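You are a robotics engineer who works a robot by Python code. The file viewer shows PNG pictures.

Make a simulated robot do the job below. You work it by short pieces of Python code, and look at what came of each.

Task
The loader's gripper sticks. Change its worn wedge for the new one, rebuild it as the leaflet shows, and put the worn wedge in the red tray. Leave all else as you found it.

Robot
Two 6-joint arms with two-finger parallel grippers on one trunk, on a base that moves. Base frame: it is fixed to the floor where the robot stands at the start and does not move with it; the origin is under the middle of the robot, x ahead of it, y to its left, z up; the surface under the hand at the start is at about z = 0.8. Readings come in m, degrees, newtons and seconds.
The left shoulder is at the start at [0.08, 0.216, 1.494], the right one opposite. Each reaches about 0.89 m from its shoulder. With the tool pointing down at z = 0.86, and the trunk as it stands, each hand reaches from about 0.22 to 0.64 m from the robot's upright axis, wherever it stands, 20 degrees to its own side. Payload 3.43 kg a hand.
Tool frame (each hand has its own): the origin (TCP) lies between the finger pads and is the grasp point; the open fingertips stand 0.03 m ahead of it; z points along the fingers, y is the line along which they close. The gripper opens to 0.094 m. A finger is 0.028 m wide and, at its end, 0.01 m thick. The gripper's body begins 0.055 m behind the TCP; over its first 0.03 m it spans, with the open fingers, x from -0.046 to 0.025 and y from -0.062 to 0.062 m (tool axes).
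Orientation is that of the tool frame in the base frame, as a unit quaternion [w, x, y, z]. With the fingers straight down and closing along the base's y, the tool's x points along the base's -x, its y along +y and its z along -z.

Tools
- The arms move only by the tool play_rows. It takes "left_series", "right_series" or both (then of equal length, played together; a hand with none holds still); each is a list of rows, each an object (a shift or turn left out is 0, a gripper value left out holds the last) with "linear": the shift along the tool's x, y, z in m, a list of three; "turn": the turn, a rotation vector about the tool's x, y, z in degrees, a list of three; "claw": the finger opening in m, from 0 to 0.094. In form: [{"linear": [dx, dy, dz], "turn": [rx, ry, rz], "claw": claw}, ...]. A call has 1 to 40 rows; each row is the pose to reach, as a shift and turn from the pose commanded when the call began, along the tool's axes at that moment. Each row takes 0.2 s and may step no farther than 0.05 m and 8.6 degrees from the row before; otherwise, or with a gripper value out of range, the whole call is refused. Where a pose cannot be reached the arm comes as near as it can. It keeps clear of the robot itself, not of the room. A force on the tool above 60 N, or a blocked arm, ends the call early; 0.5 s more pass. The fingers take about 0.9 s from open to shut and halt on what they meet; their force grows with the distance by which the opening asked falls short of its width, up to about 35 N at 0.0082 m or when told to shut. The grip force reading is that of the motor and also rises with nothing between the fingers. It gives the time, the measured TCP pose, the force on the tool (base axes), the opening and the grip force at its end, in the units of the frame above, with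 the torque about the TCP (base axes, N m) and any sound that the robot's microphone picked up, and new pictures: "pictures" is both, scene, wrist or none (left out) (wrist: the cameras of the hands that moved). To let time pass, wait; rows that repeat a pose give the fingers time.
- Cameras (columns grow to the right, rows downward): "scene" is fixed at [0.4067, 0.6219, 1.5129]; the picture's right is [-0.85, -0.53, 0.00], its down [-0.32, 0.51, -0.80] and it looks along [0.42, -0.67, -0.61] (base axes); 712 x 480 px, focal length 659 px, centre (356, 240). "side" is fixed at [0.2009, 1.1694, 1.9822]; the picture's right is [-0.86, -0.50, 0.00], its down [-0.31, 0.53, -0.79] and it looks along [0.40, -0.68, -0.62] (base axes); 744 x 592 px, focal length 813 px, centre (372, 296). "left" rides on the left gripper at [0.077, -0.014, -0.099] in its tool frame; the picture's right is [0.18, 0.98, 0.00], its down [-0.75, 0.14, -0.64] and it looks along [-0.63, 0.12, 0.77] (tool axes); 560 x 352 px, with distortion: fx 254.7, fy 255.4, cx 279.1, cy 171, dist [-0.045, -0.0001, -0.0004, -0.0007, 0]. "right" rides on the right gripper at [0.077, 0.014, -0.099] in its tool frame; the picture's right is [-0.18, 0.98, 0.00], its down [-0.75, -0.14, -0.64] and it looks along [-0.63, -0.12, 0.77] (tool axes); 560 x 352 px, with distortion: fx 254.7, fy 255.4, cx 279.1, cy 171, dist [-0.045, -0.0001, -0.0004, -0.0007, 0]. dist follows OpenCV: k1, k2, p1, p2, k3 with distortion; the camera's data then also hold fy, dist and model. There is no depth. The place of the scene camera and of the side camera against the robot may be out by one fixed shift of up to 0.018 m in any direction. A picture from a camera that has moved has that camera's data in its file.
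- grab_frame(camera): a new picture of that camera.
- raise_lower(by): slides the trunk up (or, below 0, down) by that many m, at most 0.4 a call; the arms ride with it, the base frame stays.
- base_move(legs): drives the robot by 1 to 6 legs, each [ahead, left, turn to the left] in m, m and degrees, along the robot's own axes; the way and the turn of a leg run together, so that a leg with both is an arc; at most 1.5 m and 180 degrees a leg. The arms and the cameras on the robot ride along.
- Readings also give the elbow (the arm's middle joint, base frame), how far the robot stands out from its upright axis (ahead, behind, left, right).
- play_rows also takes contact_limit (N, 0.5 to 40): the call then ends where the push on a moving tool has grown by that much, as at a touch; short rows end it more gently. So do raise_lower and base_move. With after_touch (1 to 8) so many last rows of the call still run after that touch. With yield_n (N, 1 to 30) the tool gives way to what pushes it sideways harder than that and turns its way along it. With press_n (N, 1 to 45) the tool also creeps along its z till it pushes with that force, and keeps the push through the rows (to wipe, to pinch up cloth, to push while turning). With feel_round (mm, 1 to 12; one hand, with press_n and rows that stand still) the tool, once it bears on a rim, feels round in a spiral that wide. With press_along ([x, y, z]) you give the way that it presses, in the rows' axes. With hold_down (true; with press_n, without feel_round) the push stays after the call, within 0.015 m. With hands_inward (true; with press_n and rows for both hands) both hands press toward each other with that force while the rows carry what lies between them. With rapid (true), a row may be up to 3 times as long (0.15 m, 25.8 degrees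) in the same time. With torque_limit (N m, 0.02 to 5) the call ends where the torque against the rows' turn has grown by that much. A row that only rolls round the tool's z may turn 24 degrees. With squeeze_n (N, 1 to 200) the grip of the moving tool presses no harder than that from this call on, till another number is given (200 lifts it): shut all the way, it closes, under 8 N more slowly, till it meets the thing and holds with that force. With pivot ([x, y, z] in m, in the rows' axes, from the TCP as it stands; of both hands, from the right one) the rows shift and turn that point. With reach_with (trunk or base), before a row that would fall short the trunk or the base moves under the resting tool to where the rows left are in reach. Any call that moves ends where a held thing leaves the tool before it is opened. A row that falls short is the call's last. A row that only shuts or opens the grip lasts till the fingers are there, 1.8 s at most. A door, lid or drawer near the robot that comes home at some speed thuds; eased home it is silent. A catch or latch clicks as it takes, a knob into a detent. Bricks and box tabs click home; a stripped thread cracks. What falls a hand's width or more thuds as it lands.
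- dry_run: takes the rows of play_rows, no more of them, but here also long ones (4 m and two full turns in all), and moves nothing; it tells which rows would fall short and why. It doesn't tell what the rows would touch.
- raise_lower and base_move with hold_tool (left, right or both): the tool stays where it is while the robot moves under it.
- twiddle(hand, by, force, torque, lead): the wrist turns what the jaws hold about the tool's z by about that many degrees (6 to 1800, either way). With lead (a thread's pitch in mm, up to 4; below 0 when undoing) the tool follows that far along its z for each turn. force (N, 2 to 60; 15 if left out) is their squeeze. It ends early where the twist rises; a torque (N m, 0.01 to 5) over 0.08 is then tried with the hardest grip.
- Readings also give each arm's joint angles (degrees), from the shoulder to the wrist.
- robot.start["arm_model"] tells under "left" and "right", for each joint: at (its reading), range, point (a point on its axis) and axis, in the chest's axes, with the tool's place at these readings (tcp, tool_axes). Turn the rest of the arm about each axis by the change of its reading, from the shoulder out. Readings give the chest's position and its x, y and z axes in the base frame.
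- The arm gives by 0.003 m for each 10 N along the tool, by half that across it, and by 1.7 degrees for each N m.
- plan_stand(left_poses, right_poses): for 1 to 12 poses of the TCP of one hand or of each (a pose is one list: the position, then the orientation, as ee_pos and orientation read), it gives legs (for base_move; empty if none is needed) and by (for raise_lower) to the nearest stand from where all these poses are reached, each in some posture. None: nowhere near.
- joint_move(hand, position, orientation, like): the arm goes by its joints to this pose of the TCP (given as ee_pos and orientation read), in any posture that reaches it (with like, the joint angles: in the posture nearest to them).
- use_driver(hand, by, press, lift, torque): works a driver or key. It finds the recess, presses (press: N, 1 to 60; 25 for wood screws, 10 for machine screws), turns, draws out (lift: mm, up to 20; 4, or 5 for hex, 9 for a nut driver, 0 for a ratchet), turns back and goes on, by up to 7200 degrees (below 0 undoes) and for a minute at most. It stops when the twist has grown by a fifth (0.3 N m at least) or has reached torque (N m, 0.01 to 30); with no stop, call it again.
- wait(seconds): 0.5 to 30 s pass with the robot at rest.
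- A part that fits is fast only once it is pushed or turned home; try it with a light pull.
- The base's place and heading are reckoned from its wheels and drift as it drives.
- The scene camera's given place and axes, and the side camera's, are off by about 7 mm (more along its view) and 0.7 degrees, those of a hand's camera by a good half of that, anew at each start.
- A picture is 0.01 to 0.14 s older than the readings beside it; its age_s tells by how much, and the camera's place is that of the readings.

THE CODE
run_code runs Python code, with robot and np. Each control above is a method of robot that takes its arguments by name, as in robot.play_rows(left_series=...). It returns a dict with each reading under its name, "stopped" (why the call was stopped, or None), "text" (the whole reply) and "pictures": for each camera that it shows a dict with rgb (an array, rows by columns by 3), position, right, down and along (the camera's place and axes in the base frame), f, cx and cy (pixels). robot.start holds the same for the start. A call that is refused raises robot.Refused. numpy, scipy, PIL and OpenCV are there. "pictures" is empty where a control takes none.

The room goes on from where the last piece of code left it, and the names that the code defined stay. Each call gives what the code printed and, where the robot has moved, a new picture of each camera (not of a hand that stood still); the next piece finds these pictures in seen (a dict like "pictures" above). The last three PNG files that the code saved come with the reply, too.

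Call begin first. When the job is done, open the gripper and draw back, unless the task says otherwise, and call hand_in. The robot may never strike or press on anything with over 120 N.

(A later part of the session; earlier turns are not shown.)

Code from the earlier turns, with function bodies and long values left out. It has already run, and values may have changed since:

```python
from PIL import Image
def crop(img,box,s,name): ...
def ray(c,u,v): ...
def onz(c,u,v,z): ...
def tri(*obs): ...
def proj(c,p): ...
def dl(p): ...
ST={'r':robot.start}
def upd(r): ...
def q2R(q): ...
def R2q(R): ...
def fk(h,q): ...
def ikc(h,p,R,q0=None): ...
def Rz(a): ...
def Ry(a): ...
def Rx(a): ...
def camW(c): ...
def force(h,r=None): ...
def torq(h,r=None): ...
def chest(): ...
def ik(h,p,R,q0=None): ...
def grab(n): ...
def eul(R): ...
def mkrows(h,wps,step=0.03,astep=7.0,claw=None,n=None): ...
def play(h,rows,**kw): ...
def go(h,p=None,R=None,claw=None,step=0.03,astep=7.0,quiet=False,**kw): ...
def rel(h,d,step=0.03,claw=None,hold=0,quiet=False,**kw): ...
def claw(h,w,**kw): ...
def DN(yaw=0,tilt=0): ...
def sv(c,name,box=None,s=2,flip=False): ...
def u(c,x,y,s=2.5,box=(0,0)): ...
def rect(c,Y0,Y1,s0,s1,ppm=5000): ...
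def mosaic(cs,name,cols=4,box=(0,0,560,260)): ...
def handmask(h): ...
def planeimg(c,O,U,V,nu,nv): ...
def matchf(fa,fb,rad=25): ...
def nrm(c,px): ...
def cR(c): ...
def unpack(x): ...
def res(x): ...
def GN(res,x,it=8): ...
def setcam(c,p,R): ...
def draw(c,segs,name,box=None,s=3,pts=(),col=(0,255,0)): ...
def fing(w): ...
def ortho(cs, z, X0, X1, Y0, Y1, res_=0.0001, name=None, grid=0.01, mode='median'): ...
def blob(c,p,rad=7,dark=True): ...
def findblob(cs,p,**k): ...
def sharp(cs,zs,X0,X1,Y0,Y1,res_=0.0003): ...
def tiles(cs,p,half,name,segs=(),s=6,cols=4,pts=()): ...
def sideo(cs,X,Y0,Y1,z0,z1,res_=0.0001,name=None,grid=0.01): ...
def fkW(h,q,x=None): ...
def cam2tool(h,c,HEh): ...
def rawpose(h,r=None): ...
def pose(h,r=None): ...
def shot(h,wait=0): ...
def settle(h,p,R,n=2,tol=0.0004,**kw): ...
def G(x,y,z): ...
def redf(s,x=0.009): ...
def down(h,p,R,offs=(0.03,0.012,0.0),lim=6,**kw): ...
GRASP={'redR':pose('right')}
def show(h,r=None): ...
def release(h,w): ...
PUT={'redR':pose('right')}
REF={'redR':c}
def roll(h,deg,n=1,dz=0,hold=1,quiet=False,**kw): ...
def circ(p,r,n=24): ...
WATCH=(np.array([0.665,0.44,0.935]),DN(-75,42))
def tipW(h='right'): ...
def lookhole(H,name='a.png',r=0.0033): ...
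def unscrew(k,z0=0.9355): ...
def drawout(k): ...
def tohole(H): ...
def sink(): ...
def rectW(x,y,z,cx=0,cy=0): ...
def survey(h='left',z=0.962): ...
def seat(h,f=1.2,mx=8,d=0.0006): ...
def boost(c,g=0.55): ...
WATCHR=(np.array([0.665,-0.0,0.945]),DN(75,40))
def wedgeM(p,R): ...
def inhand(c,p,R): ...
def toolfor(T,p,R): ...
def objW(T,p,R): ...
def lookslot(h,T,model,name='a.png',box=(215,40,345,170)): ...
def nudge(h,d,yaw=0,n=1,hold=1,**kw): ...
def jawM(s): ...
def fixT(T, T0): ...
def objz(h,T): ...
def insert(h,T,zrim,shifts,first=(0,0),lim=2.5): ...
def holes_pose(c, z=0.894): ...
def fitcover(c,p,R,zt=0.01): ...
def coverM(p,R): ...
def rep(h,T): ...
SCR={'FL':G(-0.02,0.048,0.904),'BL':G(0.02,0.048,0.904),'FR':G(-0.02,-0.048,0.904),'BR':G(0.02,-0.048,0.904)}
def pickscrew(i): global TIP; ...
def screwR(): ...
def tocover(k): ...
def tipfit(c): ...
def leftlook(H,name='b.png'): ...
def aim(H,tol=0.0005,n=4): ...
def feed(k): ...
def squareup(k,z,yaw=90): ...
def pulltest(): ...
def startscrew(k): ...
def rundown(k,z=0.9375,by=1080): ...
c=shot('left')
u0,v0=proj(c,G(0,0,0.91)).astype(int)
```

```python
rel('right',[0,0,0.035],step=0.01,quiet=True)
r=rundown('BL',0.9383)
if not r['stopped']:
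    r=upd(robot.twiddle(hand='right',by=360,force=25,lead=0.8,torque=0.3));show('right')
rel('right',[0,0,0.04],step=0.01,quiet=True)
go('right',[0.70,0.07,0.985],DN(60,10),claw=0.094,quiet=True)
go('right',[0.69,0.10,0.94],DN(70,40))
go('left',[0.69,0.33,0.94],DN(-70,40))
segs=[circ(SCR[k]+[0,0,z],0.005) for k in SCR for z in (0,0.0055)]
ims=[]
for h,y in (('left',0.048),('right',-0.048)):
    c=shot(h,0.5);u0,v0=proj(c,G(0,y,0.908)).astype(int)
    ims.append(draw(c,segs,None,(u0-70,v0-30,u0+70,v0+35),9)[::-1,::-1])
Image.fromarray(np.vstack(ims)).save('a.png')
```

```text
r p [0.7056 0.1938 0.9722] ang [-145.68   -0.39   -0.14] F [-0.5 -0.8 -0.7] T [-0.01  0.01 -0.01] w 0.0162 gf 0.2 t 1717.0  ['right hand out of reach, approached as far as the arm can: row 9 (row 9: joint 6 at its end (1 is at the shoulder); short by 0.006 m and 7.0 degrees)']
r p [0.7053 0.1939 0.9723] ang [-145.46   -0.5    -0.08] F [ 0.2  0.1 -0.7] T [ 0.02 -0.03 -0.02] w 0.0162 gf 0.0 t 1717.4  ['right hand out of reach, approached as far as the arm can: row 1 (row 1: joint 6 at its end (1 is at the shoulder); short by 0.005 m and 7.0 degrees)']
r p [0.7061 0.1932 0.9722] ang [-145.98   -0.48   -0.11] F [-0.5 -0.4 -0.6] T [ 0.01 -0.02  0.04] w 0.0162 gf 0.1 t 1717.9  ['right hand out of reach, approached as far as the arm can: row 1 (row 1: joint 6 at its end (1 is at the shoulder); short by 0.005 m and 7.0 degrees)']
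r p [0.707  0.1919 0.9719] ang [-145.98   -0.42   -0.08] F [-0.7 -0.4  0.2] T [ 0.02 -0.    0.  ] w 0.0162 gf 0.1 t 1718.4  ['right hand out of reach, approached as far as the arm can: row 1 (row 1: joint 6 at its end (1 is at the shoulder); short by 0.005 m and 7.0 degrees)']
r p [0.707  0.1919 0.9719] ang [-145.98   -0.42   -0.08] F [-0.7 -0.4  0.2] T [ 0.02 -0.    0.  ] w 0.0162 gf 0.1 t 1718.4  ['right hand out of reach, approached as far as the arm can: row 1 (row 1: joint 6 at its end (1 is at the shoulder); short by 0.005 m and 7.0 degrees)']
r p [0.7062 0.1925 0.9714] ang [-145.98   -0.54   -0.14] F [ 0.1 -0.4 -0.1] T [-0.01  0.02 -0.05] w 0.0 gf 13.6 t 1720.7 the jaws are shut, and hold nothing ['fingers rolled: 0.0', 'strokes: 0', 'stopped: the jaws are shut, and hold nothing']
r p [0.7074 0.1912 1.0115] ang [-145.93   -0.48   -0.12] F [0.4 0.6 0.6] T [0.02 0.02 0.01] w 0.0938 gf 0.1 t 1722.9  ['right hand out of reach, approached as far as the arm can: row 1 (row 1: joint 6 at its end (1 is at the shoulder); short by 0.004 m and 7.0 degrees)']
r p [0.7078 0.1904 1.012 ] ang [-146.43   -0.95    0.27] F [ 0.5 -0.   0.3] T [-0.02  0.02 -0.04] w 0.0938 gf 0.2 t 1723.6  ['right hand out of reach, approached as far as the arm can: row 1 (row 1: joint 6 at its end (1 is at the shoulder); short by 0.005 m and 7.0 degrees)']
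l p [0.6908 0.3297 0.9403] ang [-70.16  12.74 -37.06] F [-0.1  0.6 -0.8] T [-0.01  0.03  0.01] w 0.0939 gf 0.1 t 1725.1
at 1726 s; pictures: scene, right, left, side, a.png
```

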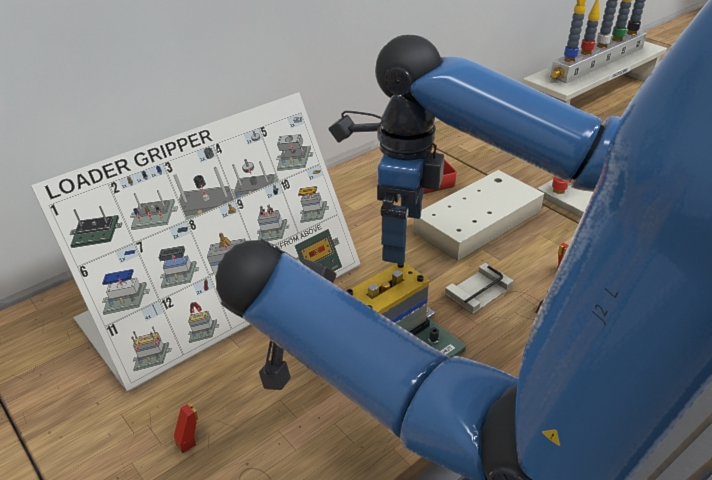

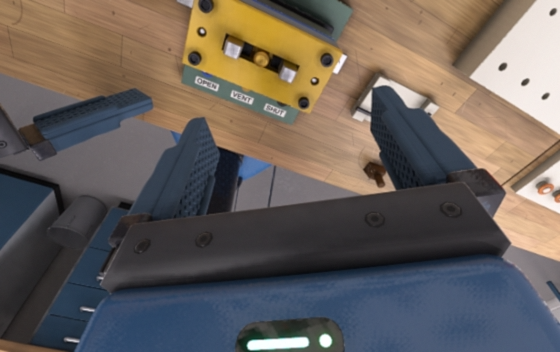

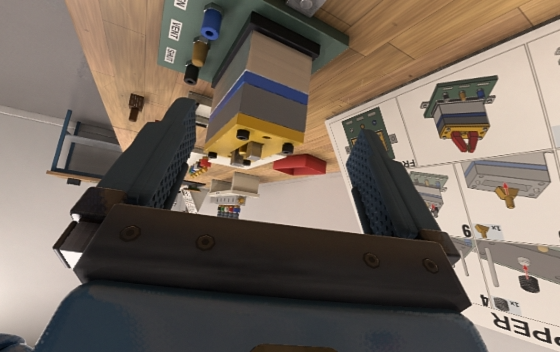

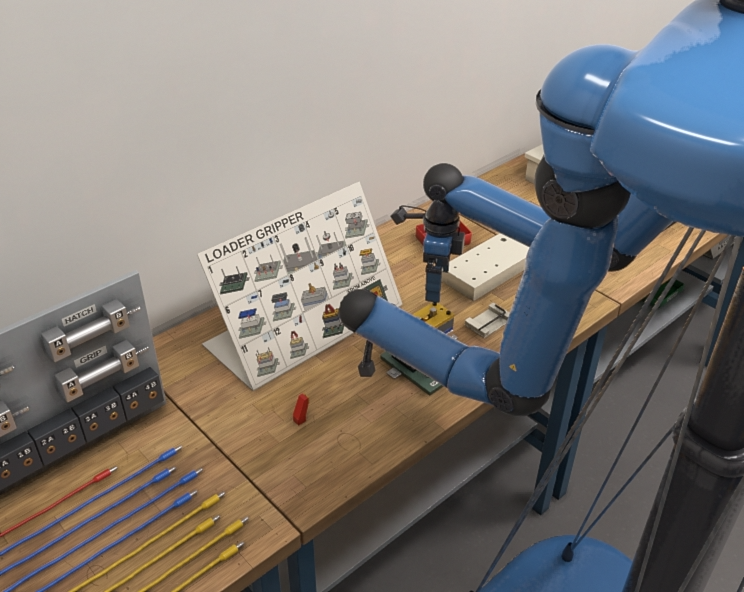

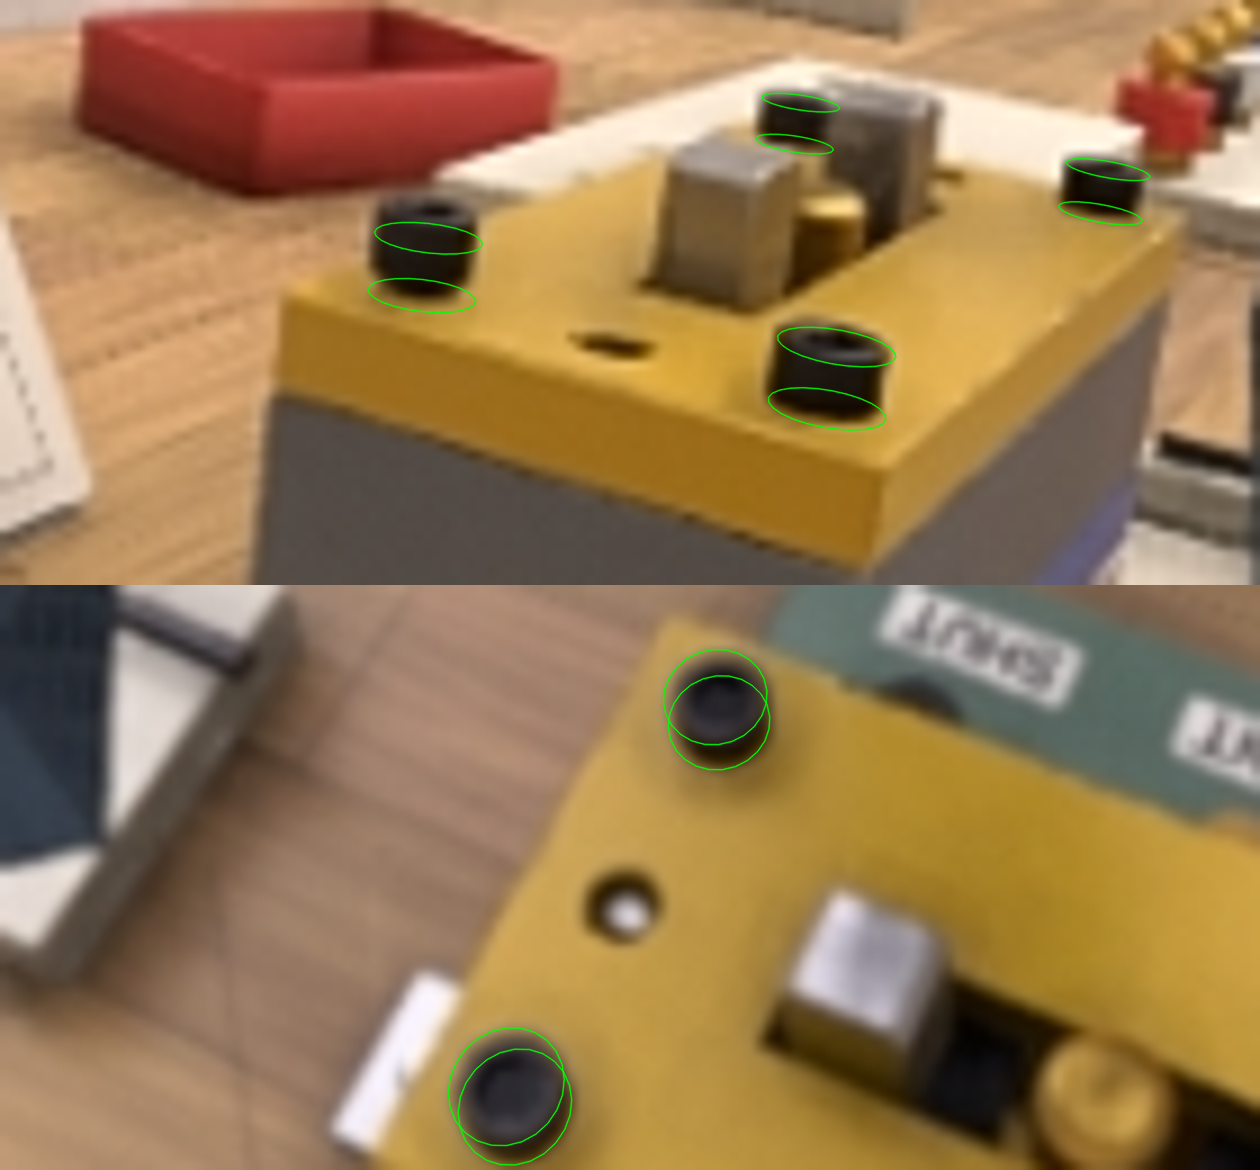

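```python
import inspect
print(pose('left'));print(pose('right'))
print(WATCH,WATCHR)
print(SCR)
print(GRASP.keys(),PUT.keys(),REF.keys())
```

```text
(array([0.6906, 0.3296, 0.94  ]), array([[-0.2589,  0.9406,  0.2198],
       [ 0.7213,  0.3396, -0.6037],
       [-0.6424,  0.0023, -0.7663]]))
(array([0.7078, 0.1904, 1.012 ]), array([[ 0.8327,  0.5535, -0.0169],
       [ 0.5536, -0.8328,  0.0038],
       [-0.0119, -0.0125, -0.9999]]))
(array([0.665, 0.44 , 0.935]), array([[-0.1923,  0.9659,  0.1732],
       [ 0.7178,  0.2588, -0.6463],
       [-0.6691,  0.    , -0.7431]])) (array([ 0.665, -0.   ,  0.945]), array([[-0.1983, -0.9659,  0.1664],
       [-0.7399,  0.2588,  0.6209],
       [-0.6428,  0.    , -0.766 ]]))
{'FL': array([0.6915, 0.2629, 0.904 ]), 'BL': array([0.7315, 0.2627, 0.904 ]), 'FR': array([0.6911, 0.1669, 0.904 ]), 'BR': array([0.7311, 0.1667, 0.904 ])}
dict_keys(['redR', 'redL', 'cover', 'jawL', 'jawR', 'worn', 'new']) dict_keys(['redR', 'redL', 's3', 's2', 's1', 's0', 'cover', 'jawL', 'jawR', 'worn']) dict_keys(['redR', 'redL', 'cover', 'jawL', 'jawR', 'worn'])
at 1726 s; pictures: none, as the robot has not moved
```

```python
go('left',WATCH[0]+[-0.005,0.025,0.005],WATCH[1])
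roll('right',-146,n=8,hold=0)
print(ST['r']['right_joint_angles'] if 'right_joint_angles' in ST['r'] else ST['r'].keys())
```

```text
l p [0.6584 0.4659 0.9414] ang [-74.56  10.29 -40.27] F [-0.2  0.  -0.1] T [ 0.01 -0.01 -0.02] w 0.0939 gf 0.0 t 1727.6  
r p [0.7071 0.1901 1.012 ] ang [-0.04 -0.71  0.29] F [-0.8 -0.4  0.1] T [ 0.01  0.03 -0.01] w 0.0938 gf 0.0 t 1729.6  
dict_keys(['stopped', 'text', 'clock', 'left_ee_pos', 'left_orientation', 'left_wrist_force', 'left_ft_torque', 'left_gripper_width', 'left_gripper_force', 'left_joint angles', 'left_elbow', 'right_ee_pos', 'right_orientation', 'right_wrist_force', 'right_ft_torque', 'right_gripper_width', 'right_gripper_force', 'right_joint angles', 'right_elbow', "right joints allow a turn about the tool's z of", 'trunk travel left (down, up)', 'robot x, y, heading', 'stands out', 'chest position', 'chest axes', 'pictures'])
at 1730 s; pictures: scene, right, left, side
```

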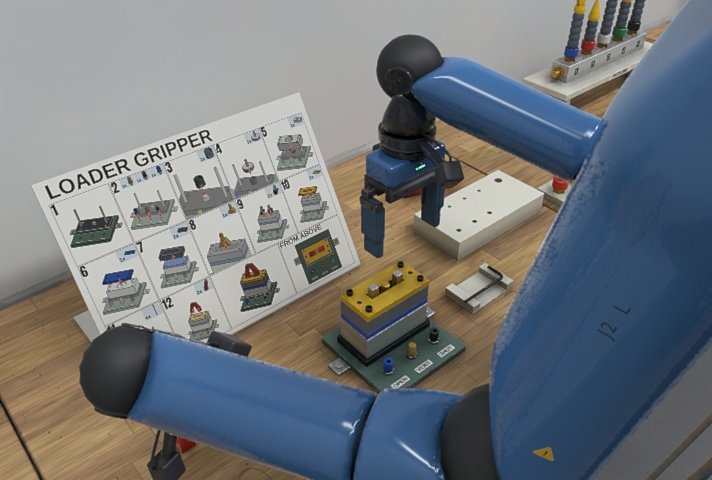

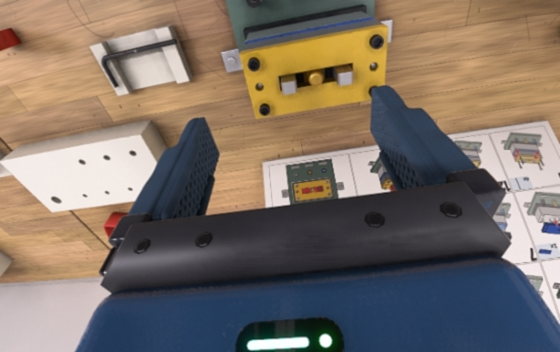

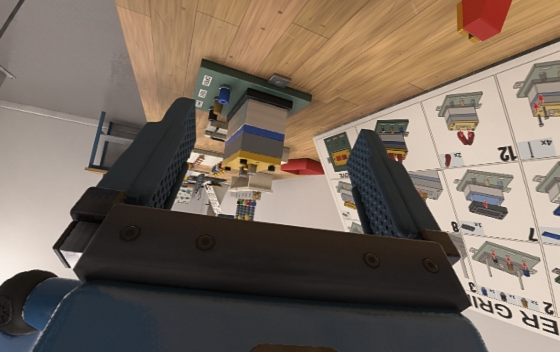

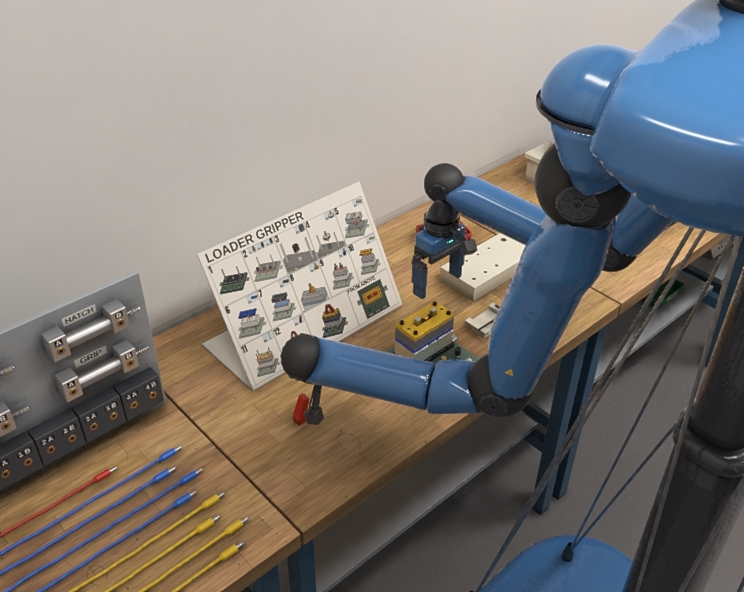

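```python
r=rundown('BL',0.9383)
print(r['text'][:900])
```

```text
r p [0.732  0.2627 0.9375] ang [89.92 -0.27 -0.29] F [-1.  -0.3  0.2] T [ 0.01 -0.02  0.  ] w 0.0175 gf 0.1 t 1735.4  
r p [0.7324 0.2634 0.9348] ang [23.9  -0.2  -0.54] F [-0.2 -0.4  0.3] T [-0.01 -0.01  0.02] w 0.0162 gf 0.1 t 1796.7 it turns too hard, or the strokes slip, at about 0.13 N m ['fingers rolled: 764.0', 'strokes: 8', 'stopped: it turns too hard, or the strokes slip, at about 0.13 N m']
clock: 1796.7
left_ee_pos: [0.7707, 0.2397, 0.9415]
left_orientation: [0.248, 0.674, 0.646, -0.259]
left_wrist_force: [-0.3, 0.7, 0.0]
left_mean force: [0.07, 0.0, 0.21]
left_ft_torque: [0.03, -0.02, -0.01]
left_gripper_width: 0.0939
left_gripper_force: 0.0
left_joint angles: [28.8, 4.0, 0.0, 85.1, 41.1, -98.3, -100.5]
left_elbow: [0.4658, 0.3162, 1.1344]
right_ee_pos: [0.7778, 0.0241, 0.9348]
right_orientation: [-0.004, -0.051, 0.999, -0.004]
right_wrist_force: [-0.3, -0.3, 0.3]
right_mean force: [-0.03, 0.1, 0.11]
right_ft_torque: [-0.01, -0.01, 0.02]
right_gripper_width: 0.0162
right_gripper_force: 0.1
right_joint angles: [-32.4, 29.5, 0.0, 56.9, -0.3, -86.8, 8.5]
right_elbow: [0.4722, -0.0535, 1.1975]
trunk travel left (down, up): [-0.825, 0.015]
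robot x, y, heading: [0.2613, 0.1254, -18.2]
stands out: [0.576, 0.411, 0.463, 0.343]
chest position: [0.2621, 0.1259, 1.4926]
chest axes:
at 1797 s; pictures: scene, right, side
```

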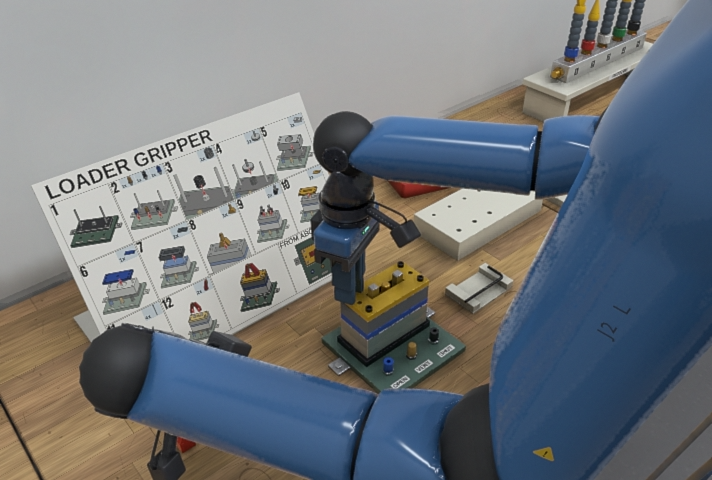

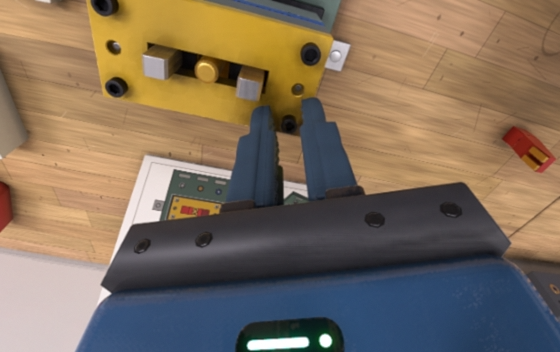

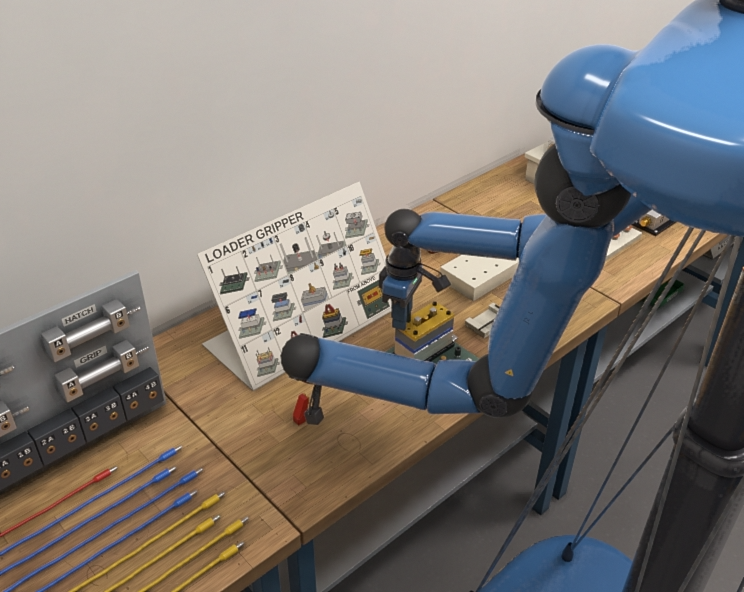

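```python
rel('right',[0,0,0.07],quiet=True)
go('right',[0.70,0.10,1.02],DN(30),quiet=True)
go('left',[0.69,0.33,0.94],DN(-70,40),quiet=True)
cL=shot('left',0.5)
print(len(segs))
q=proj(cL,G(0,0,0.904));print(q)
q=np.ravel(q)
box=(int(q[0]-90),int(q[1]-50),int(q[0]+90),int(q[1]+40))
draw(cL,segs,'a.png',box,6)
draw(cL,[],'b.png',box,6)
```

```text
8
[247.9542 149.2445]
at 1801 s; pictures: scene, right, left, side, a.png, b.png
```

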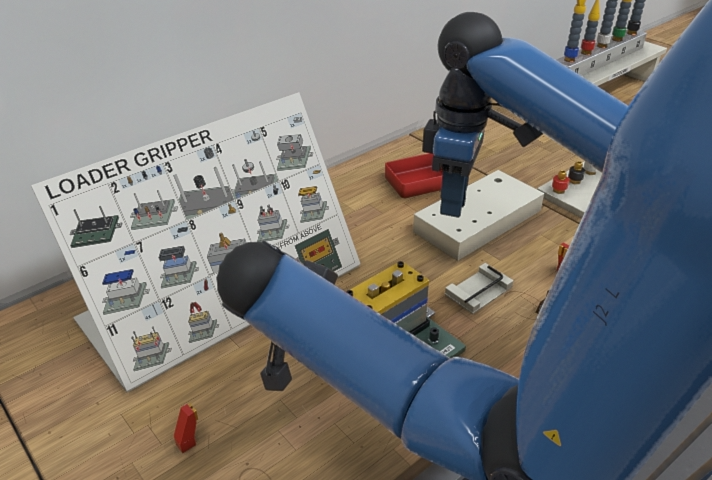

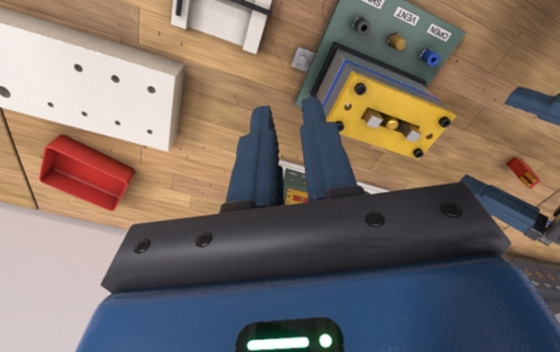

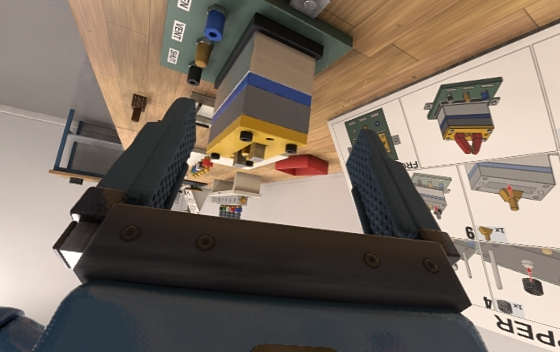

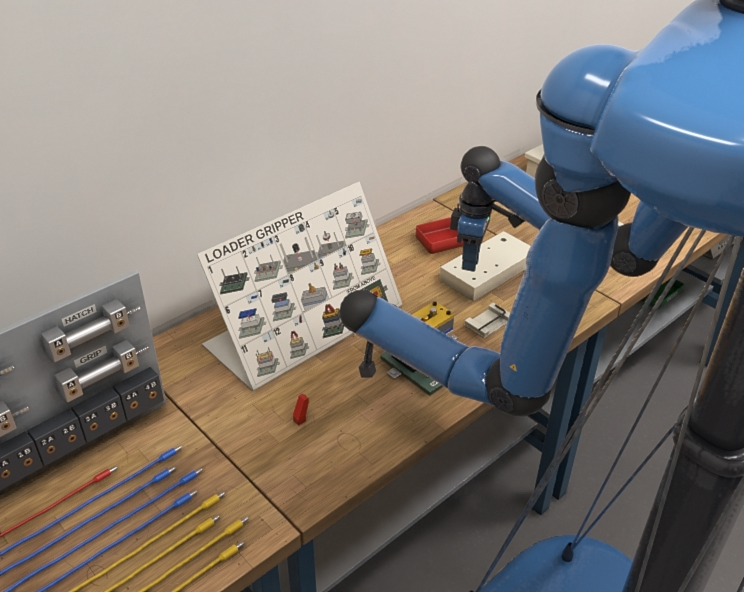

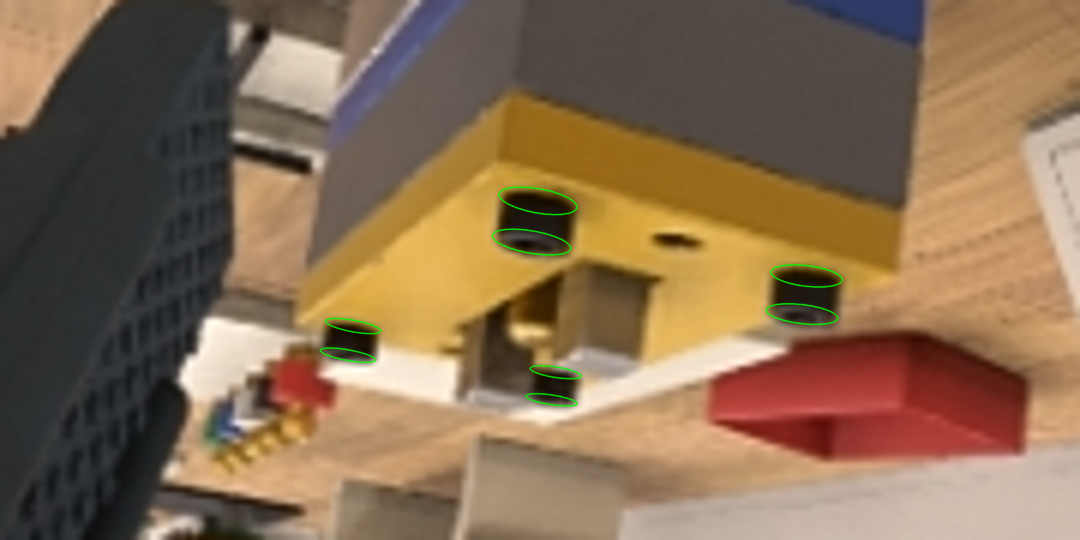

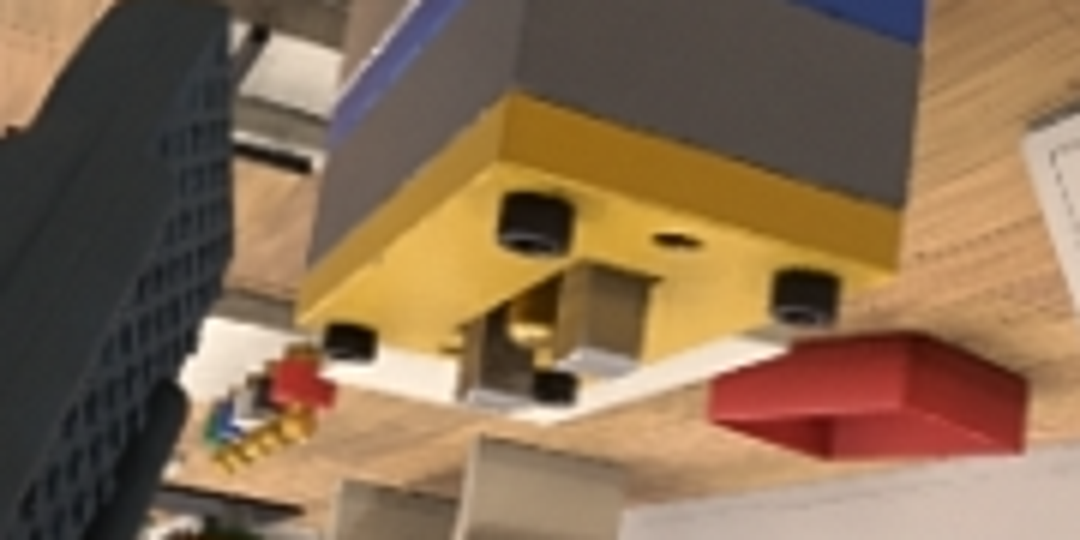

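```python
go('left',WATCH[0]+[-0.005,0.025,0.005],WATCH[1],quiet=True)
KV=[]
for p,R in [([0.70,0.03,0.93],DN(0)),([0.685,0.0,0.90],DN(0)),([0.69,0.04,0.90],DN(60)),([0.69,0.03,0.90],DN(-60))]:
    go('right',p,R,claw=0.094,quiet=True)
    KV.append(shot('right',0.5))
Image.fromarray(np.vstack([np.hstack([KV[0]['rgb'],KV[1]['rgb']]),np.hstack([KV[2]['rgb'],KV[3]['rgb']])])).resize((1680,1056),Image.BICUBIC).save('a.png')
```

```text
at 1813 s; pictures: scene, right, left, side, a.png
```

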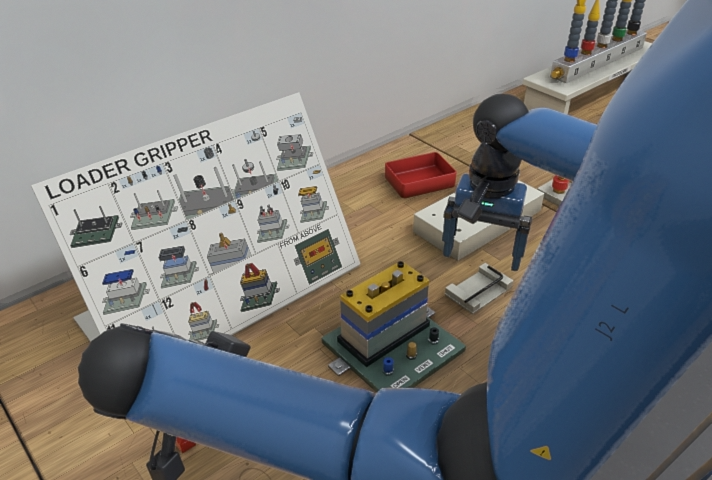

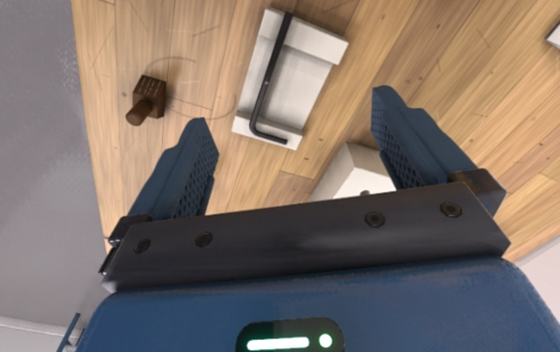

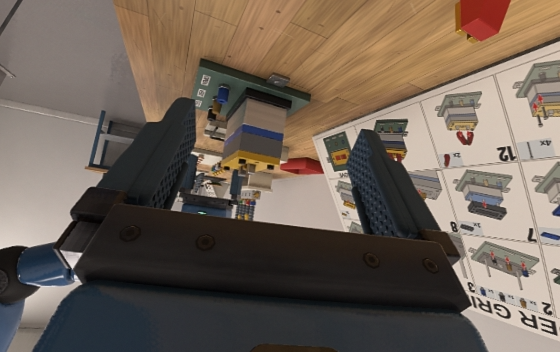

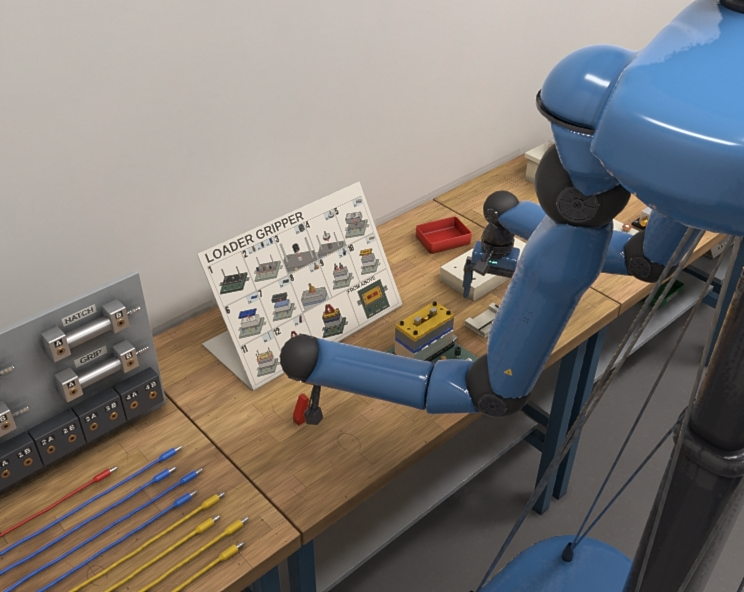

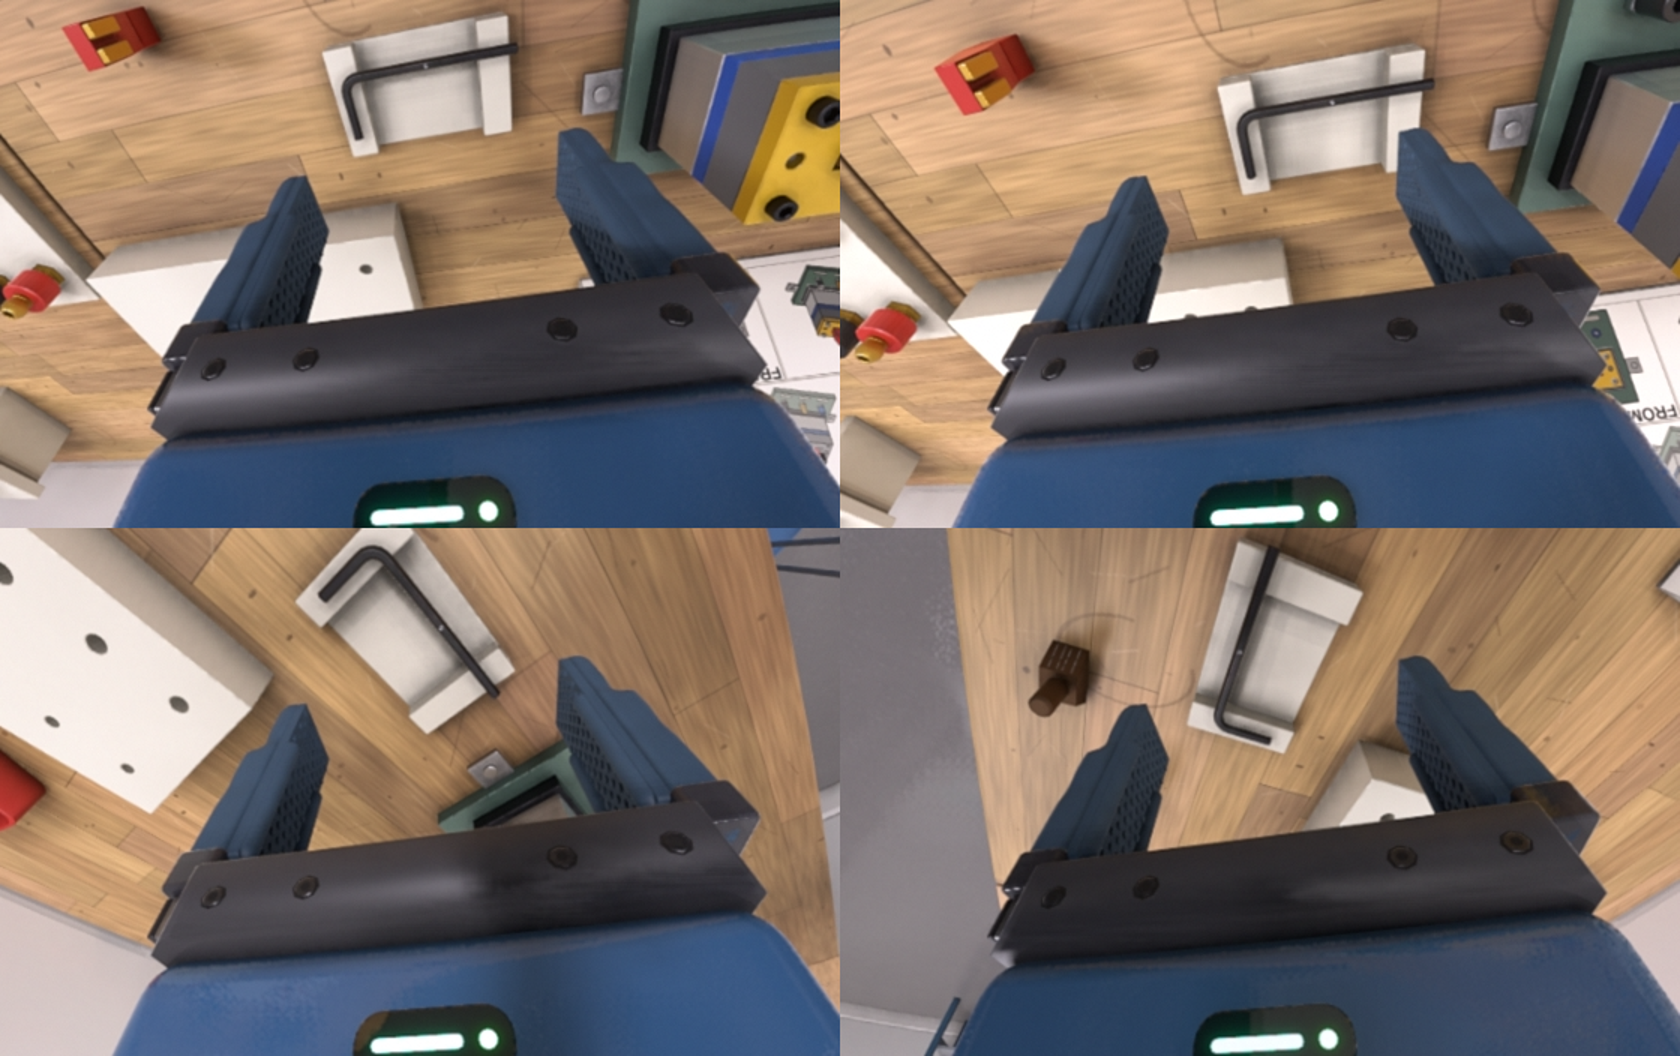

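```python
def P2(i,x,y):
    x-=840*(i%2);y-=528*(i//2);return (KV[i],(x+0.5)/1.5-0.5,(y+0.5)/1.5-0.5)
print('mark',tri(P2(0,425,66),P2(1,1332,102),P2(2,441,628),P2(3,1239,652)))
print('tip',tri(P2(0,517,48),P2(1,1433,84),P2(2,496,694)))
print('short',tri(P2(0,359,138),P2(1,1251,178),P2(2,322,599),P2(3,1270,741)))
print('rib1 far corner',tri(P2(0,353,156),P2(1,1242,194),P2(2,296,602),P2(3,1284,752)))
print('rib1 near corner',tri(P2(0,323,52),P2(1,1217,85),P2(3,1188,723)))
print('rib2 far outer',tri(P2(0,511,131),P2(2,428,733),P2(3,1362,592)))
print('rib2 near outer',tri(P2(0,508,16),P2(1,1425,48),P2(2,515,668),P2(3,1238,541)))
print('rib2 far inner',tri(P2(0,484,135),P2(2,412,713),P2(3,1344,624)))
print('rib2 near inner',tri(P2(0,475,20),P2(1,1389,53),P2(2,499,647),P2(3,1231,580)))
ortho(KV,0.8185,0.655,0.72,-0.03,0.09,name='a.png')
ortho(KV,0.816,0.655,0.72,-0.03,0.09,name='b.png')
tiles(KV,[0.68,0.03,0.818],75,'c.png',s=5,cols=2)
```

```text
mark (array([0.6754, 0.0307, 0.8209]), [0.0004, 0.0005, 0.0003, 0.0])
tip (array([0.6758, 0.0783, 0.8175]), [0.0005, 0.0001, 0.0005])
short (array([ 0.7084, -0.0142,  0.8186]), [0.0003, 0.0007, 0.0005, 0.0001])
rib1 far corner (array([ 0.7201, -0.0217,  0.8143]), [0.0002, 0.0009, 0.0009, 0.0003])
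rib1 near corner (array([ 0.6609, -0.022 ,  0.8117]), [0.0007, 0.0007, 0.0004])
rib2 far outer (array([0.72  , 0.0742, 0.8158]), [0.0007, 0.0008, 0.0001])
rib2 near outer (array([0.6607, 0.0745, 0.8139]), [0.001, 0.0004, 0.0008, 0.0004])
rib2 far inner (array([0.719 , 0.0584, 0.8157]), [0.0014, 0.0014, 0.0002])
rib2 near inner (array([0.6609, 0.0588, 0.8134]), [0.0002, 0.001, 0.0009, 0.0018])
at 1813 s; pictures: a.png, b.png, c.png
```

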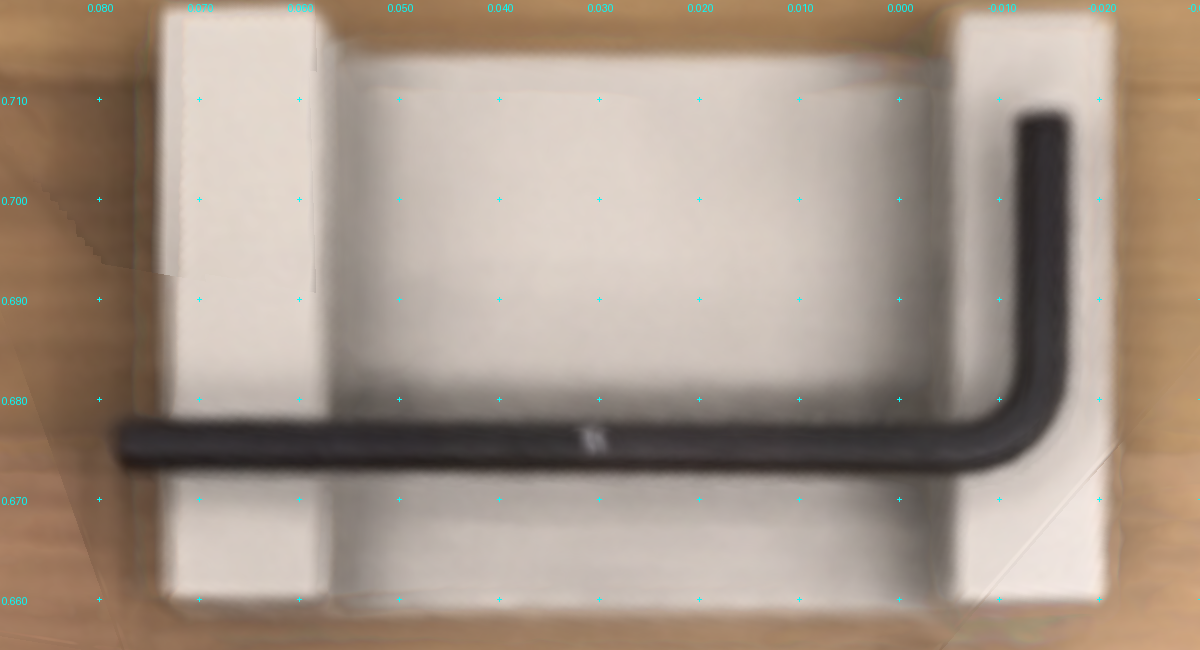

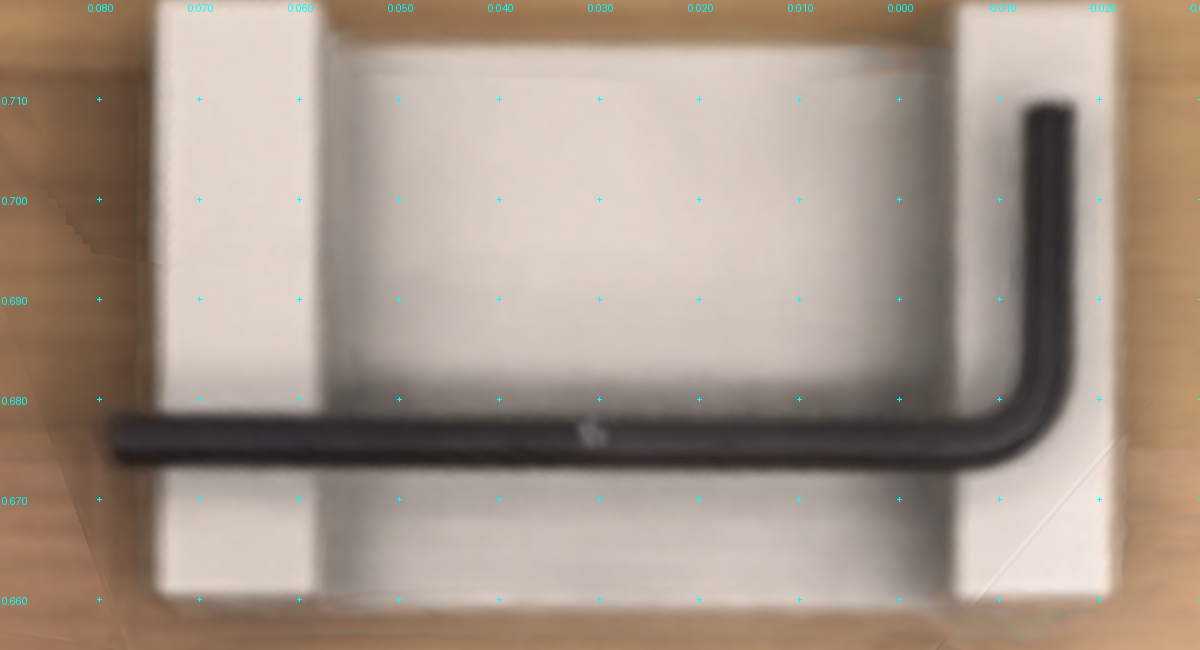

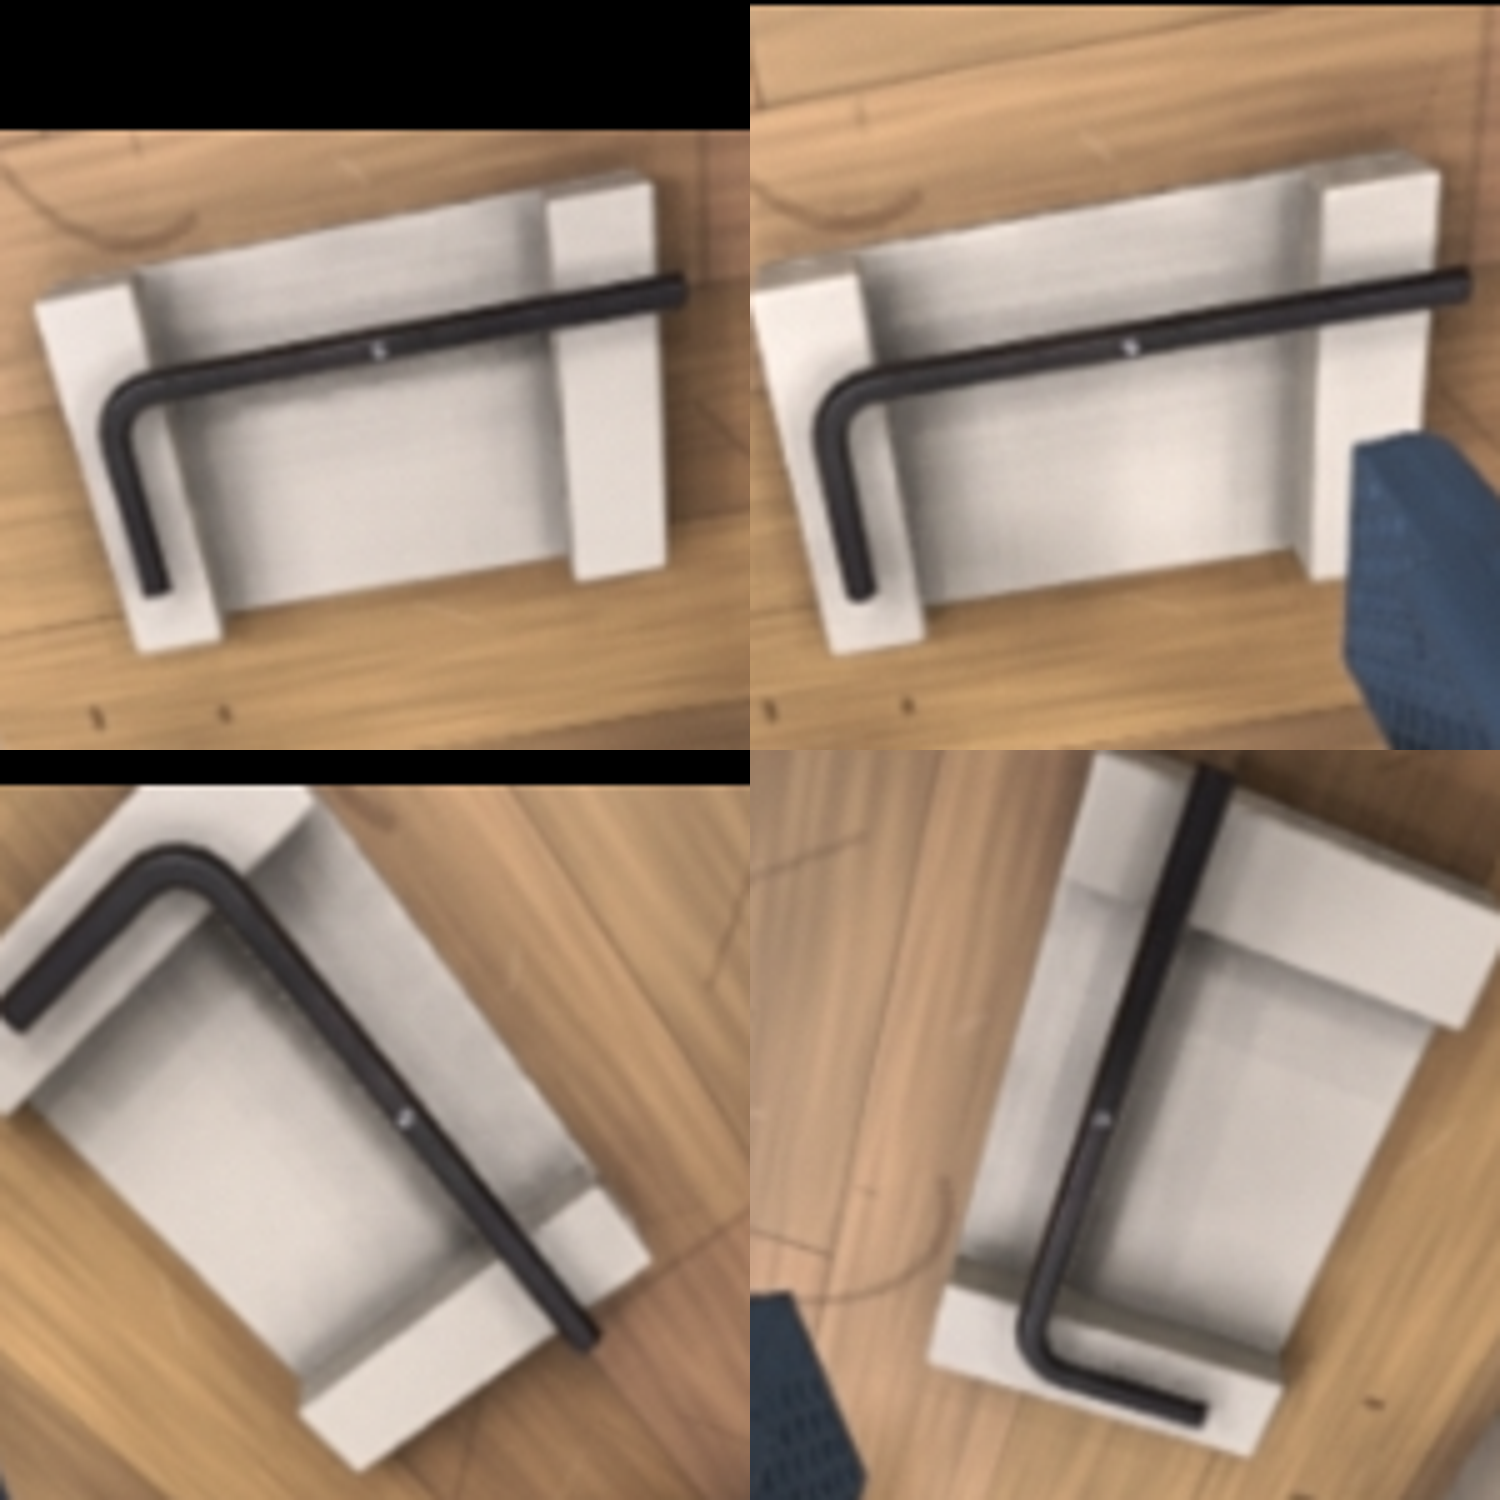

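```python
for h in ['left','right']:
    print([ (j['range']) for j in robot.start['arm_model'][h]['joints']] if 'joints' in robot.start['arm_model'][h] else robot.start['arm_model'][h])
for R in [DN(-90),DN(90)]:
    print(ik('left',[0.6755,0.04,0.84],R))
```

```text
{'at': [1.91, 0.22, 0.0, 108.39, -0.03, -108.59, -1.95], 'range': [[-107.0, 107.0], [-66.0, 124.0], [0.0, 0.0], [2.0, 147.0], [-164.0, 164.0], [-115.0, 115.0], [-172.0, 172.0]], 'point': [[0.0797, 0.2156, 0.1021], [0.0797, 0.2156, 0.0002], [0.0802, 0.2156, -0.1085], [0.1182, 0.2169, -0.3621], [0.2263, 0.2205, -0.3647], [0.4308, 0.2273, -0.2957], [0.4308, 0.2273, -0.3657]], 'axis': [[-0.0002, 0.0, 1.0], [0.0332, -0.9994, 0.0], [0.0, 0.0, 0.0], [0.0332, -0.9994, 0.0], [-0.9471, -0.0315, -0.3193], [0.0334, -0.9994, -0.0004], [-0.0006, -0.0004, 1.0]], 'slides': [False, False, False, False, False, False, False], 'tcp': [0.4309, 0.2274, -0.5007], 'tool_axes': [[-1.0, 0.0006, -0.0006], [0.0006, 1.0, 0.0004], [0.0006, 0.0004, -1.0]]}
{'at': [4.03, 5.51, 0.0, 107.87, 0.03, -113.3, -3.83], 'range': [[-107.0, 107.0], [-66.0, 124.0], [0.0, 0.0], [2.0, 147.0], [-164.0, 164.0], [-115.0, 115.0], [-172.0, 172.0]], 'point': [[0.0797, -0.2156, 0.1021], [0.0797, -0.2156, 0.0002], [0.0902, -0.2164, -0.108], [0.1512, -0.2207, -0.357], [0.2589, -0.2282, -0.3506], [0.4566, -0.2422, -0.2649], [0.4568, -0.2421, -0.3349]], 'axis': [[0.0002, 0.0, -1.0], [-0.0702, -0.9975, 0.0], [0.0, 0.0, 0.0], [-0.0702, -0.9975, 0.0], [0.9155, -0.0645, 0.397], [-0.07, -0.9975, -0.0006], [0.0017, 0.0004, -1.0]], 'slides': [False, False, False, False, False, False, False], 'tcp': [0.457, -0.2421, -0.4699], 'tool_axes': [[-1.0, 0.0032, -0.0017], [0.0032, 1.0, 0.0005], [0.0017, 0.0004, -1.0]]}
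(array([-44.2037,  43.926 ,   0.    ,  12.4741,  -0.0067, -54.2018, -45.7869]), 0.012760968683376736)
(array([-44.1998,  43.9294,   0.    ,  12.4737,  -0.0071, -54.1949, 134.2099]), 0.012815367726021282)
at 1813 s; pictures: none, as the robot has not moved
```

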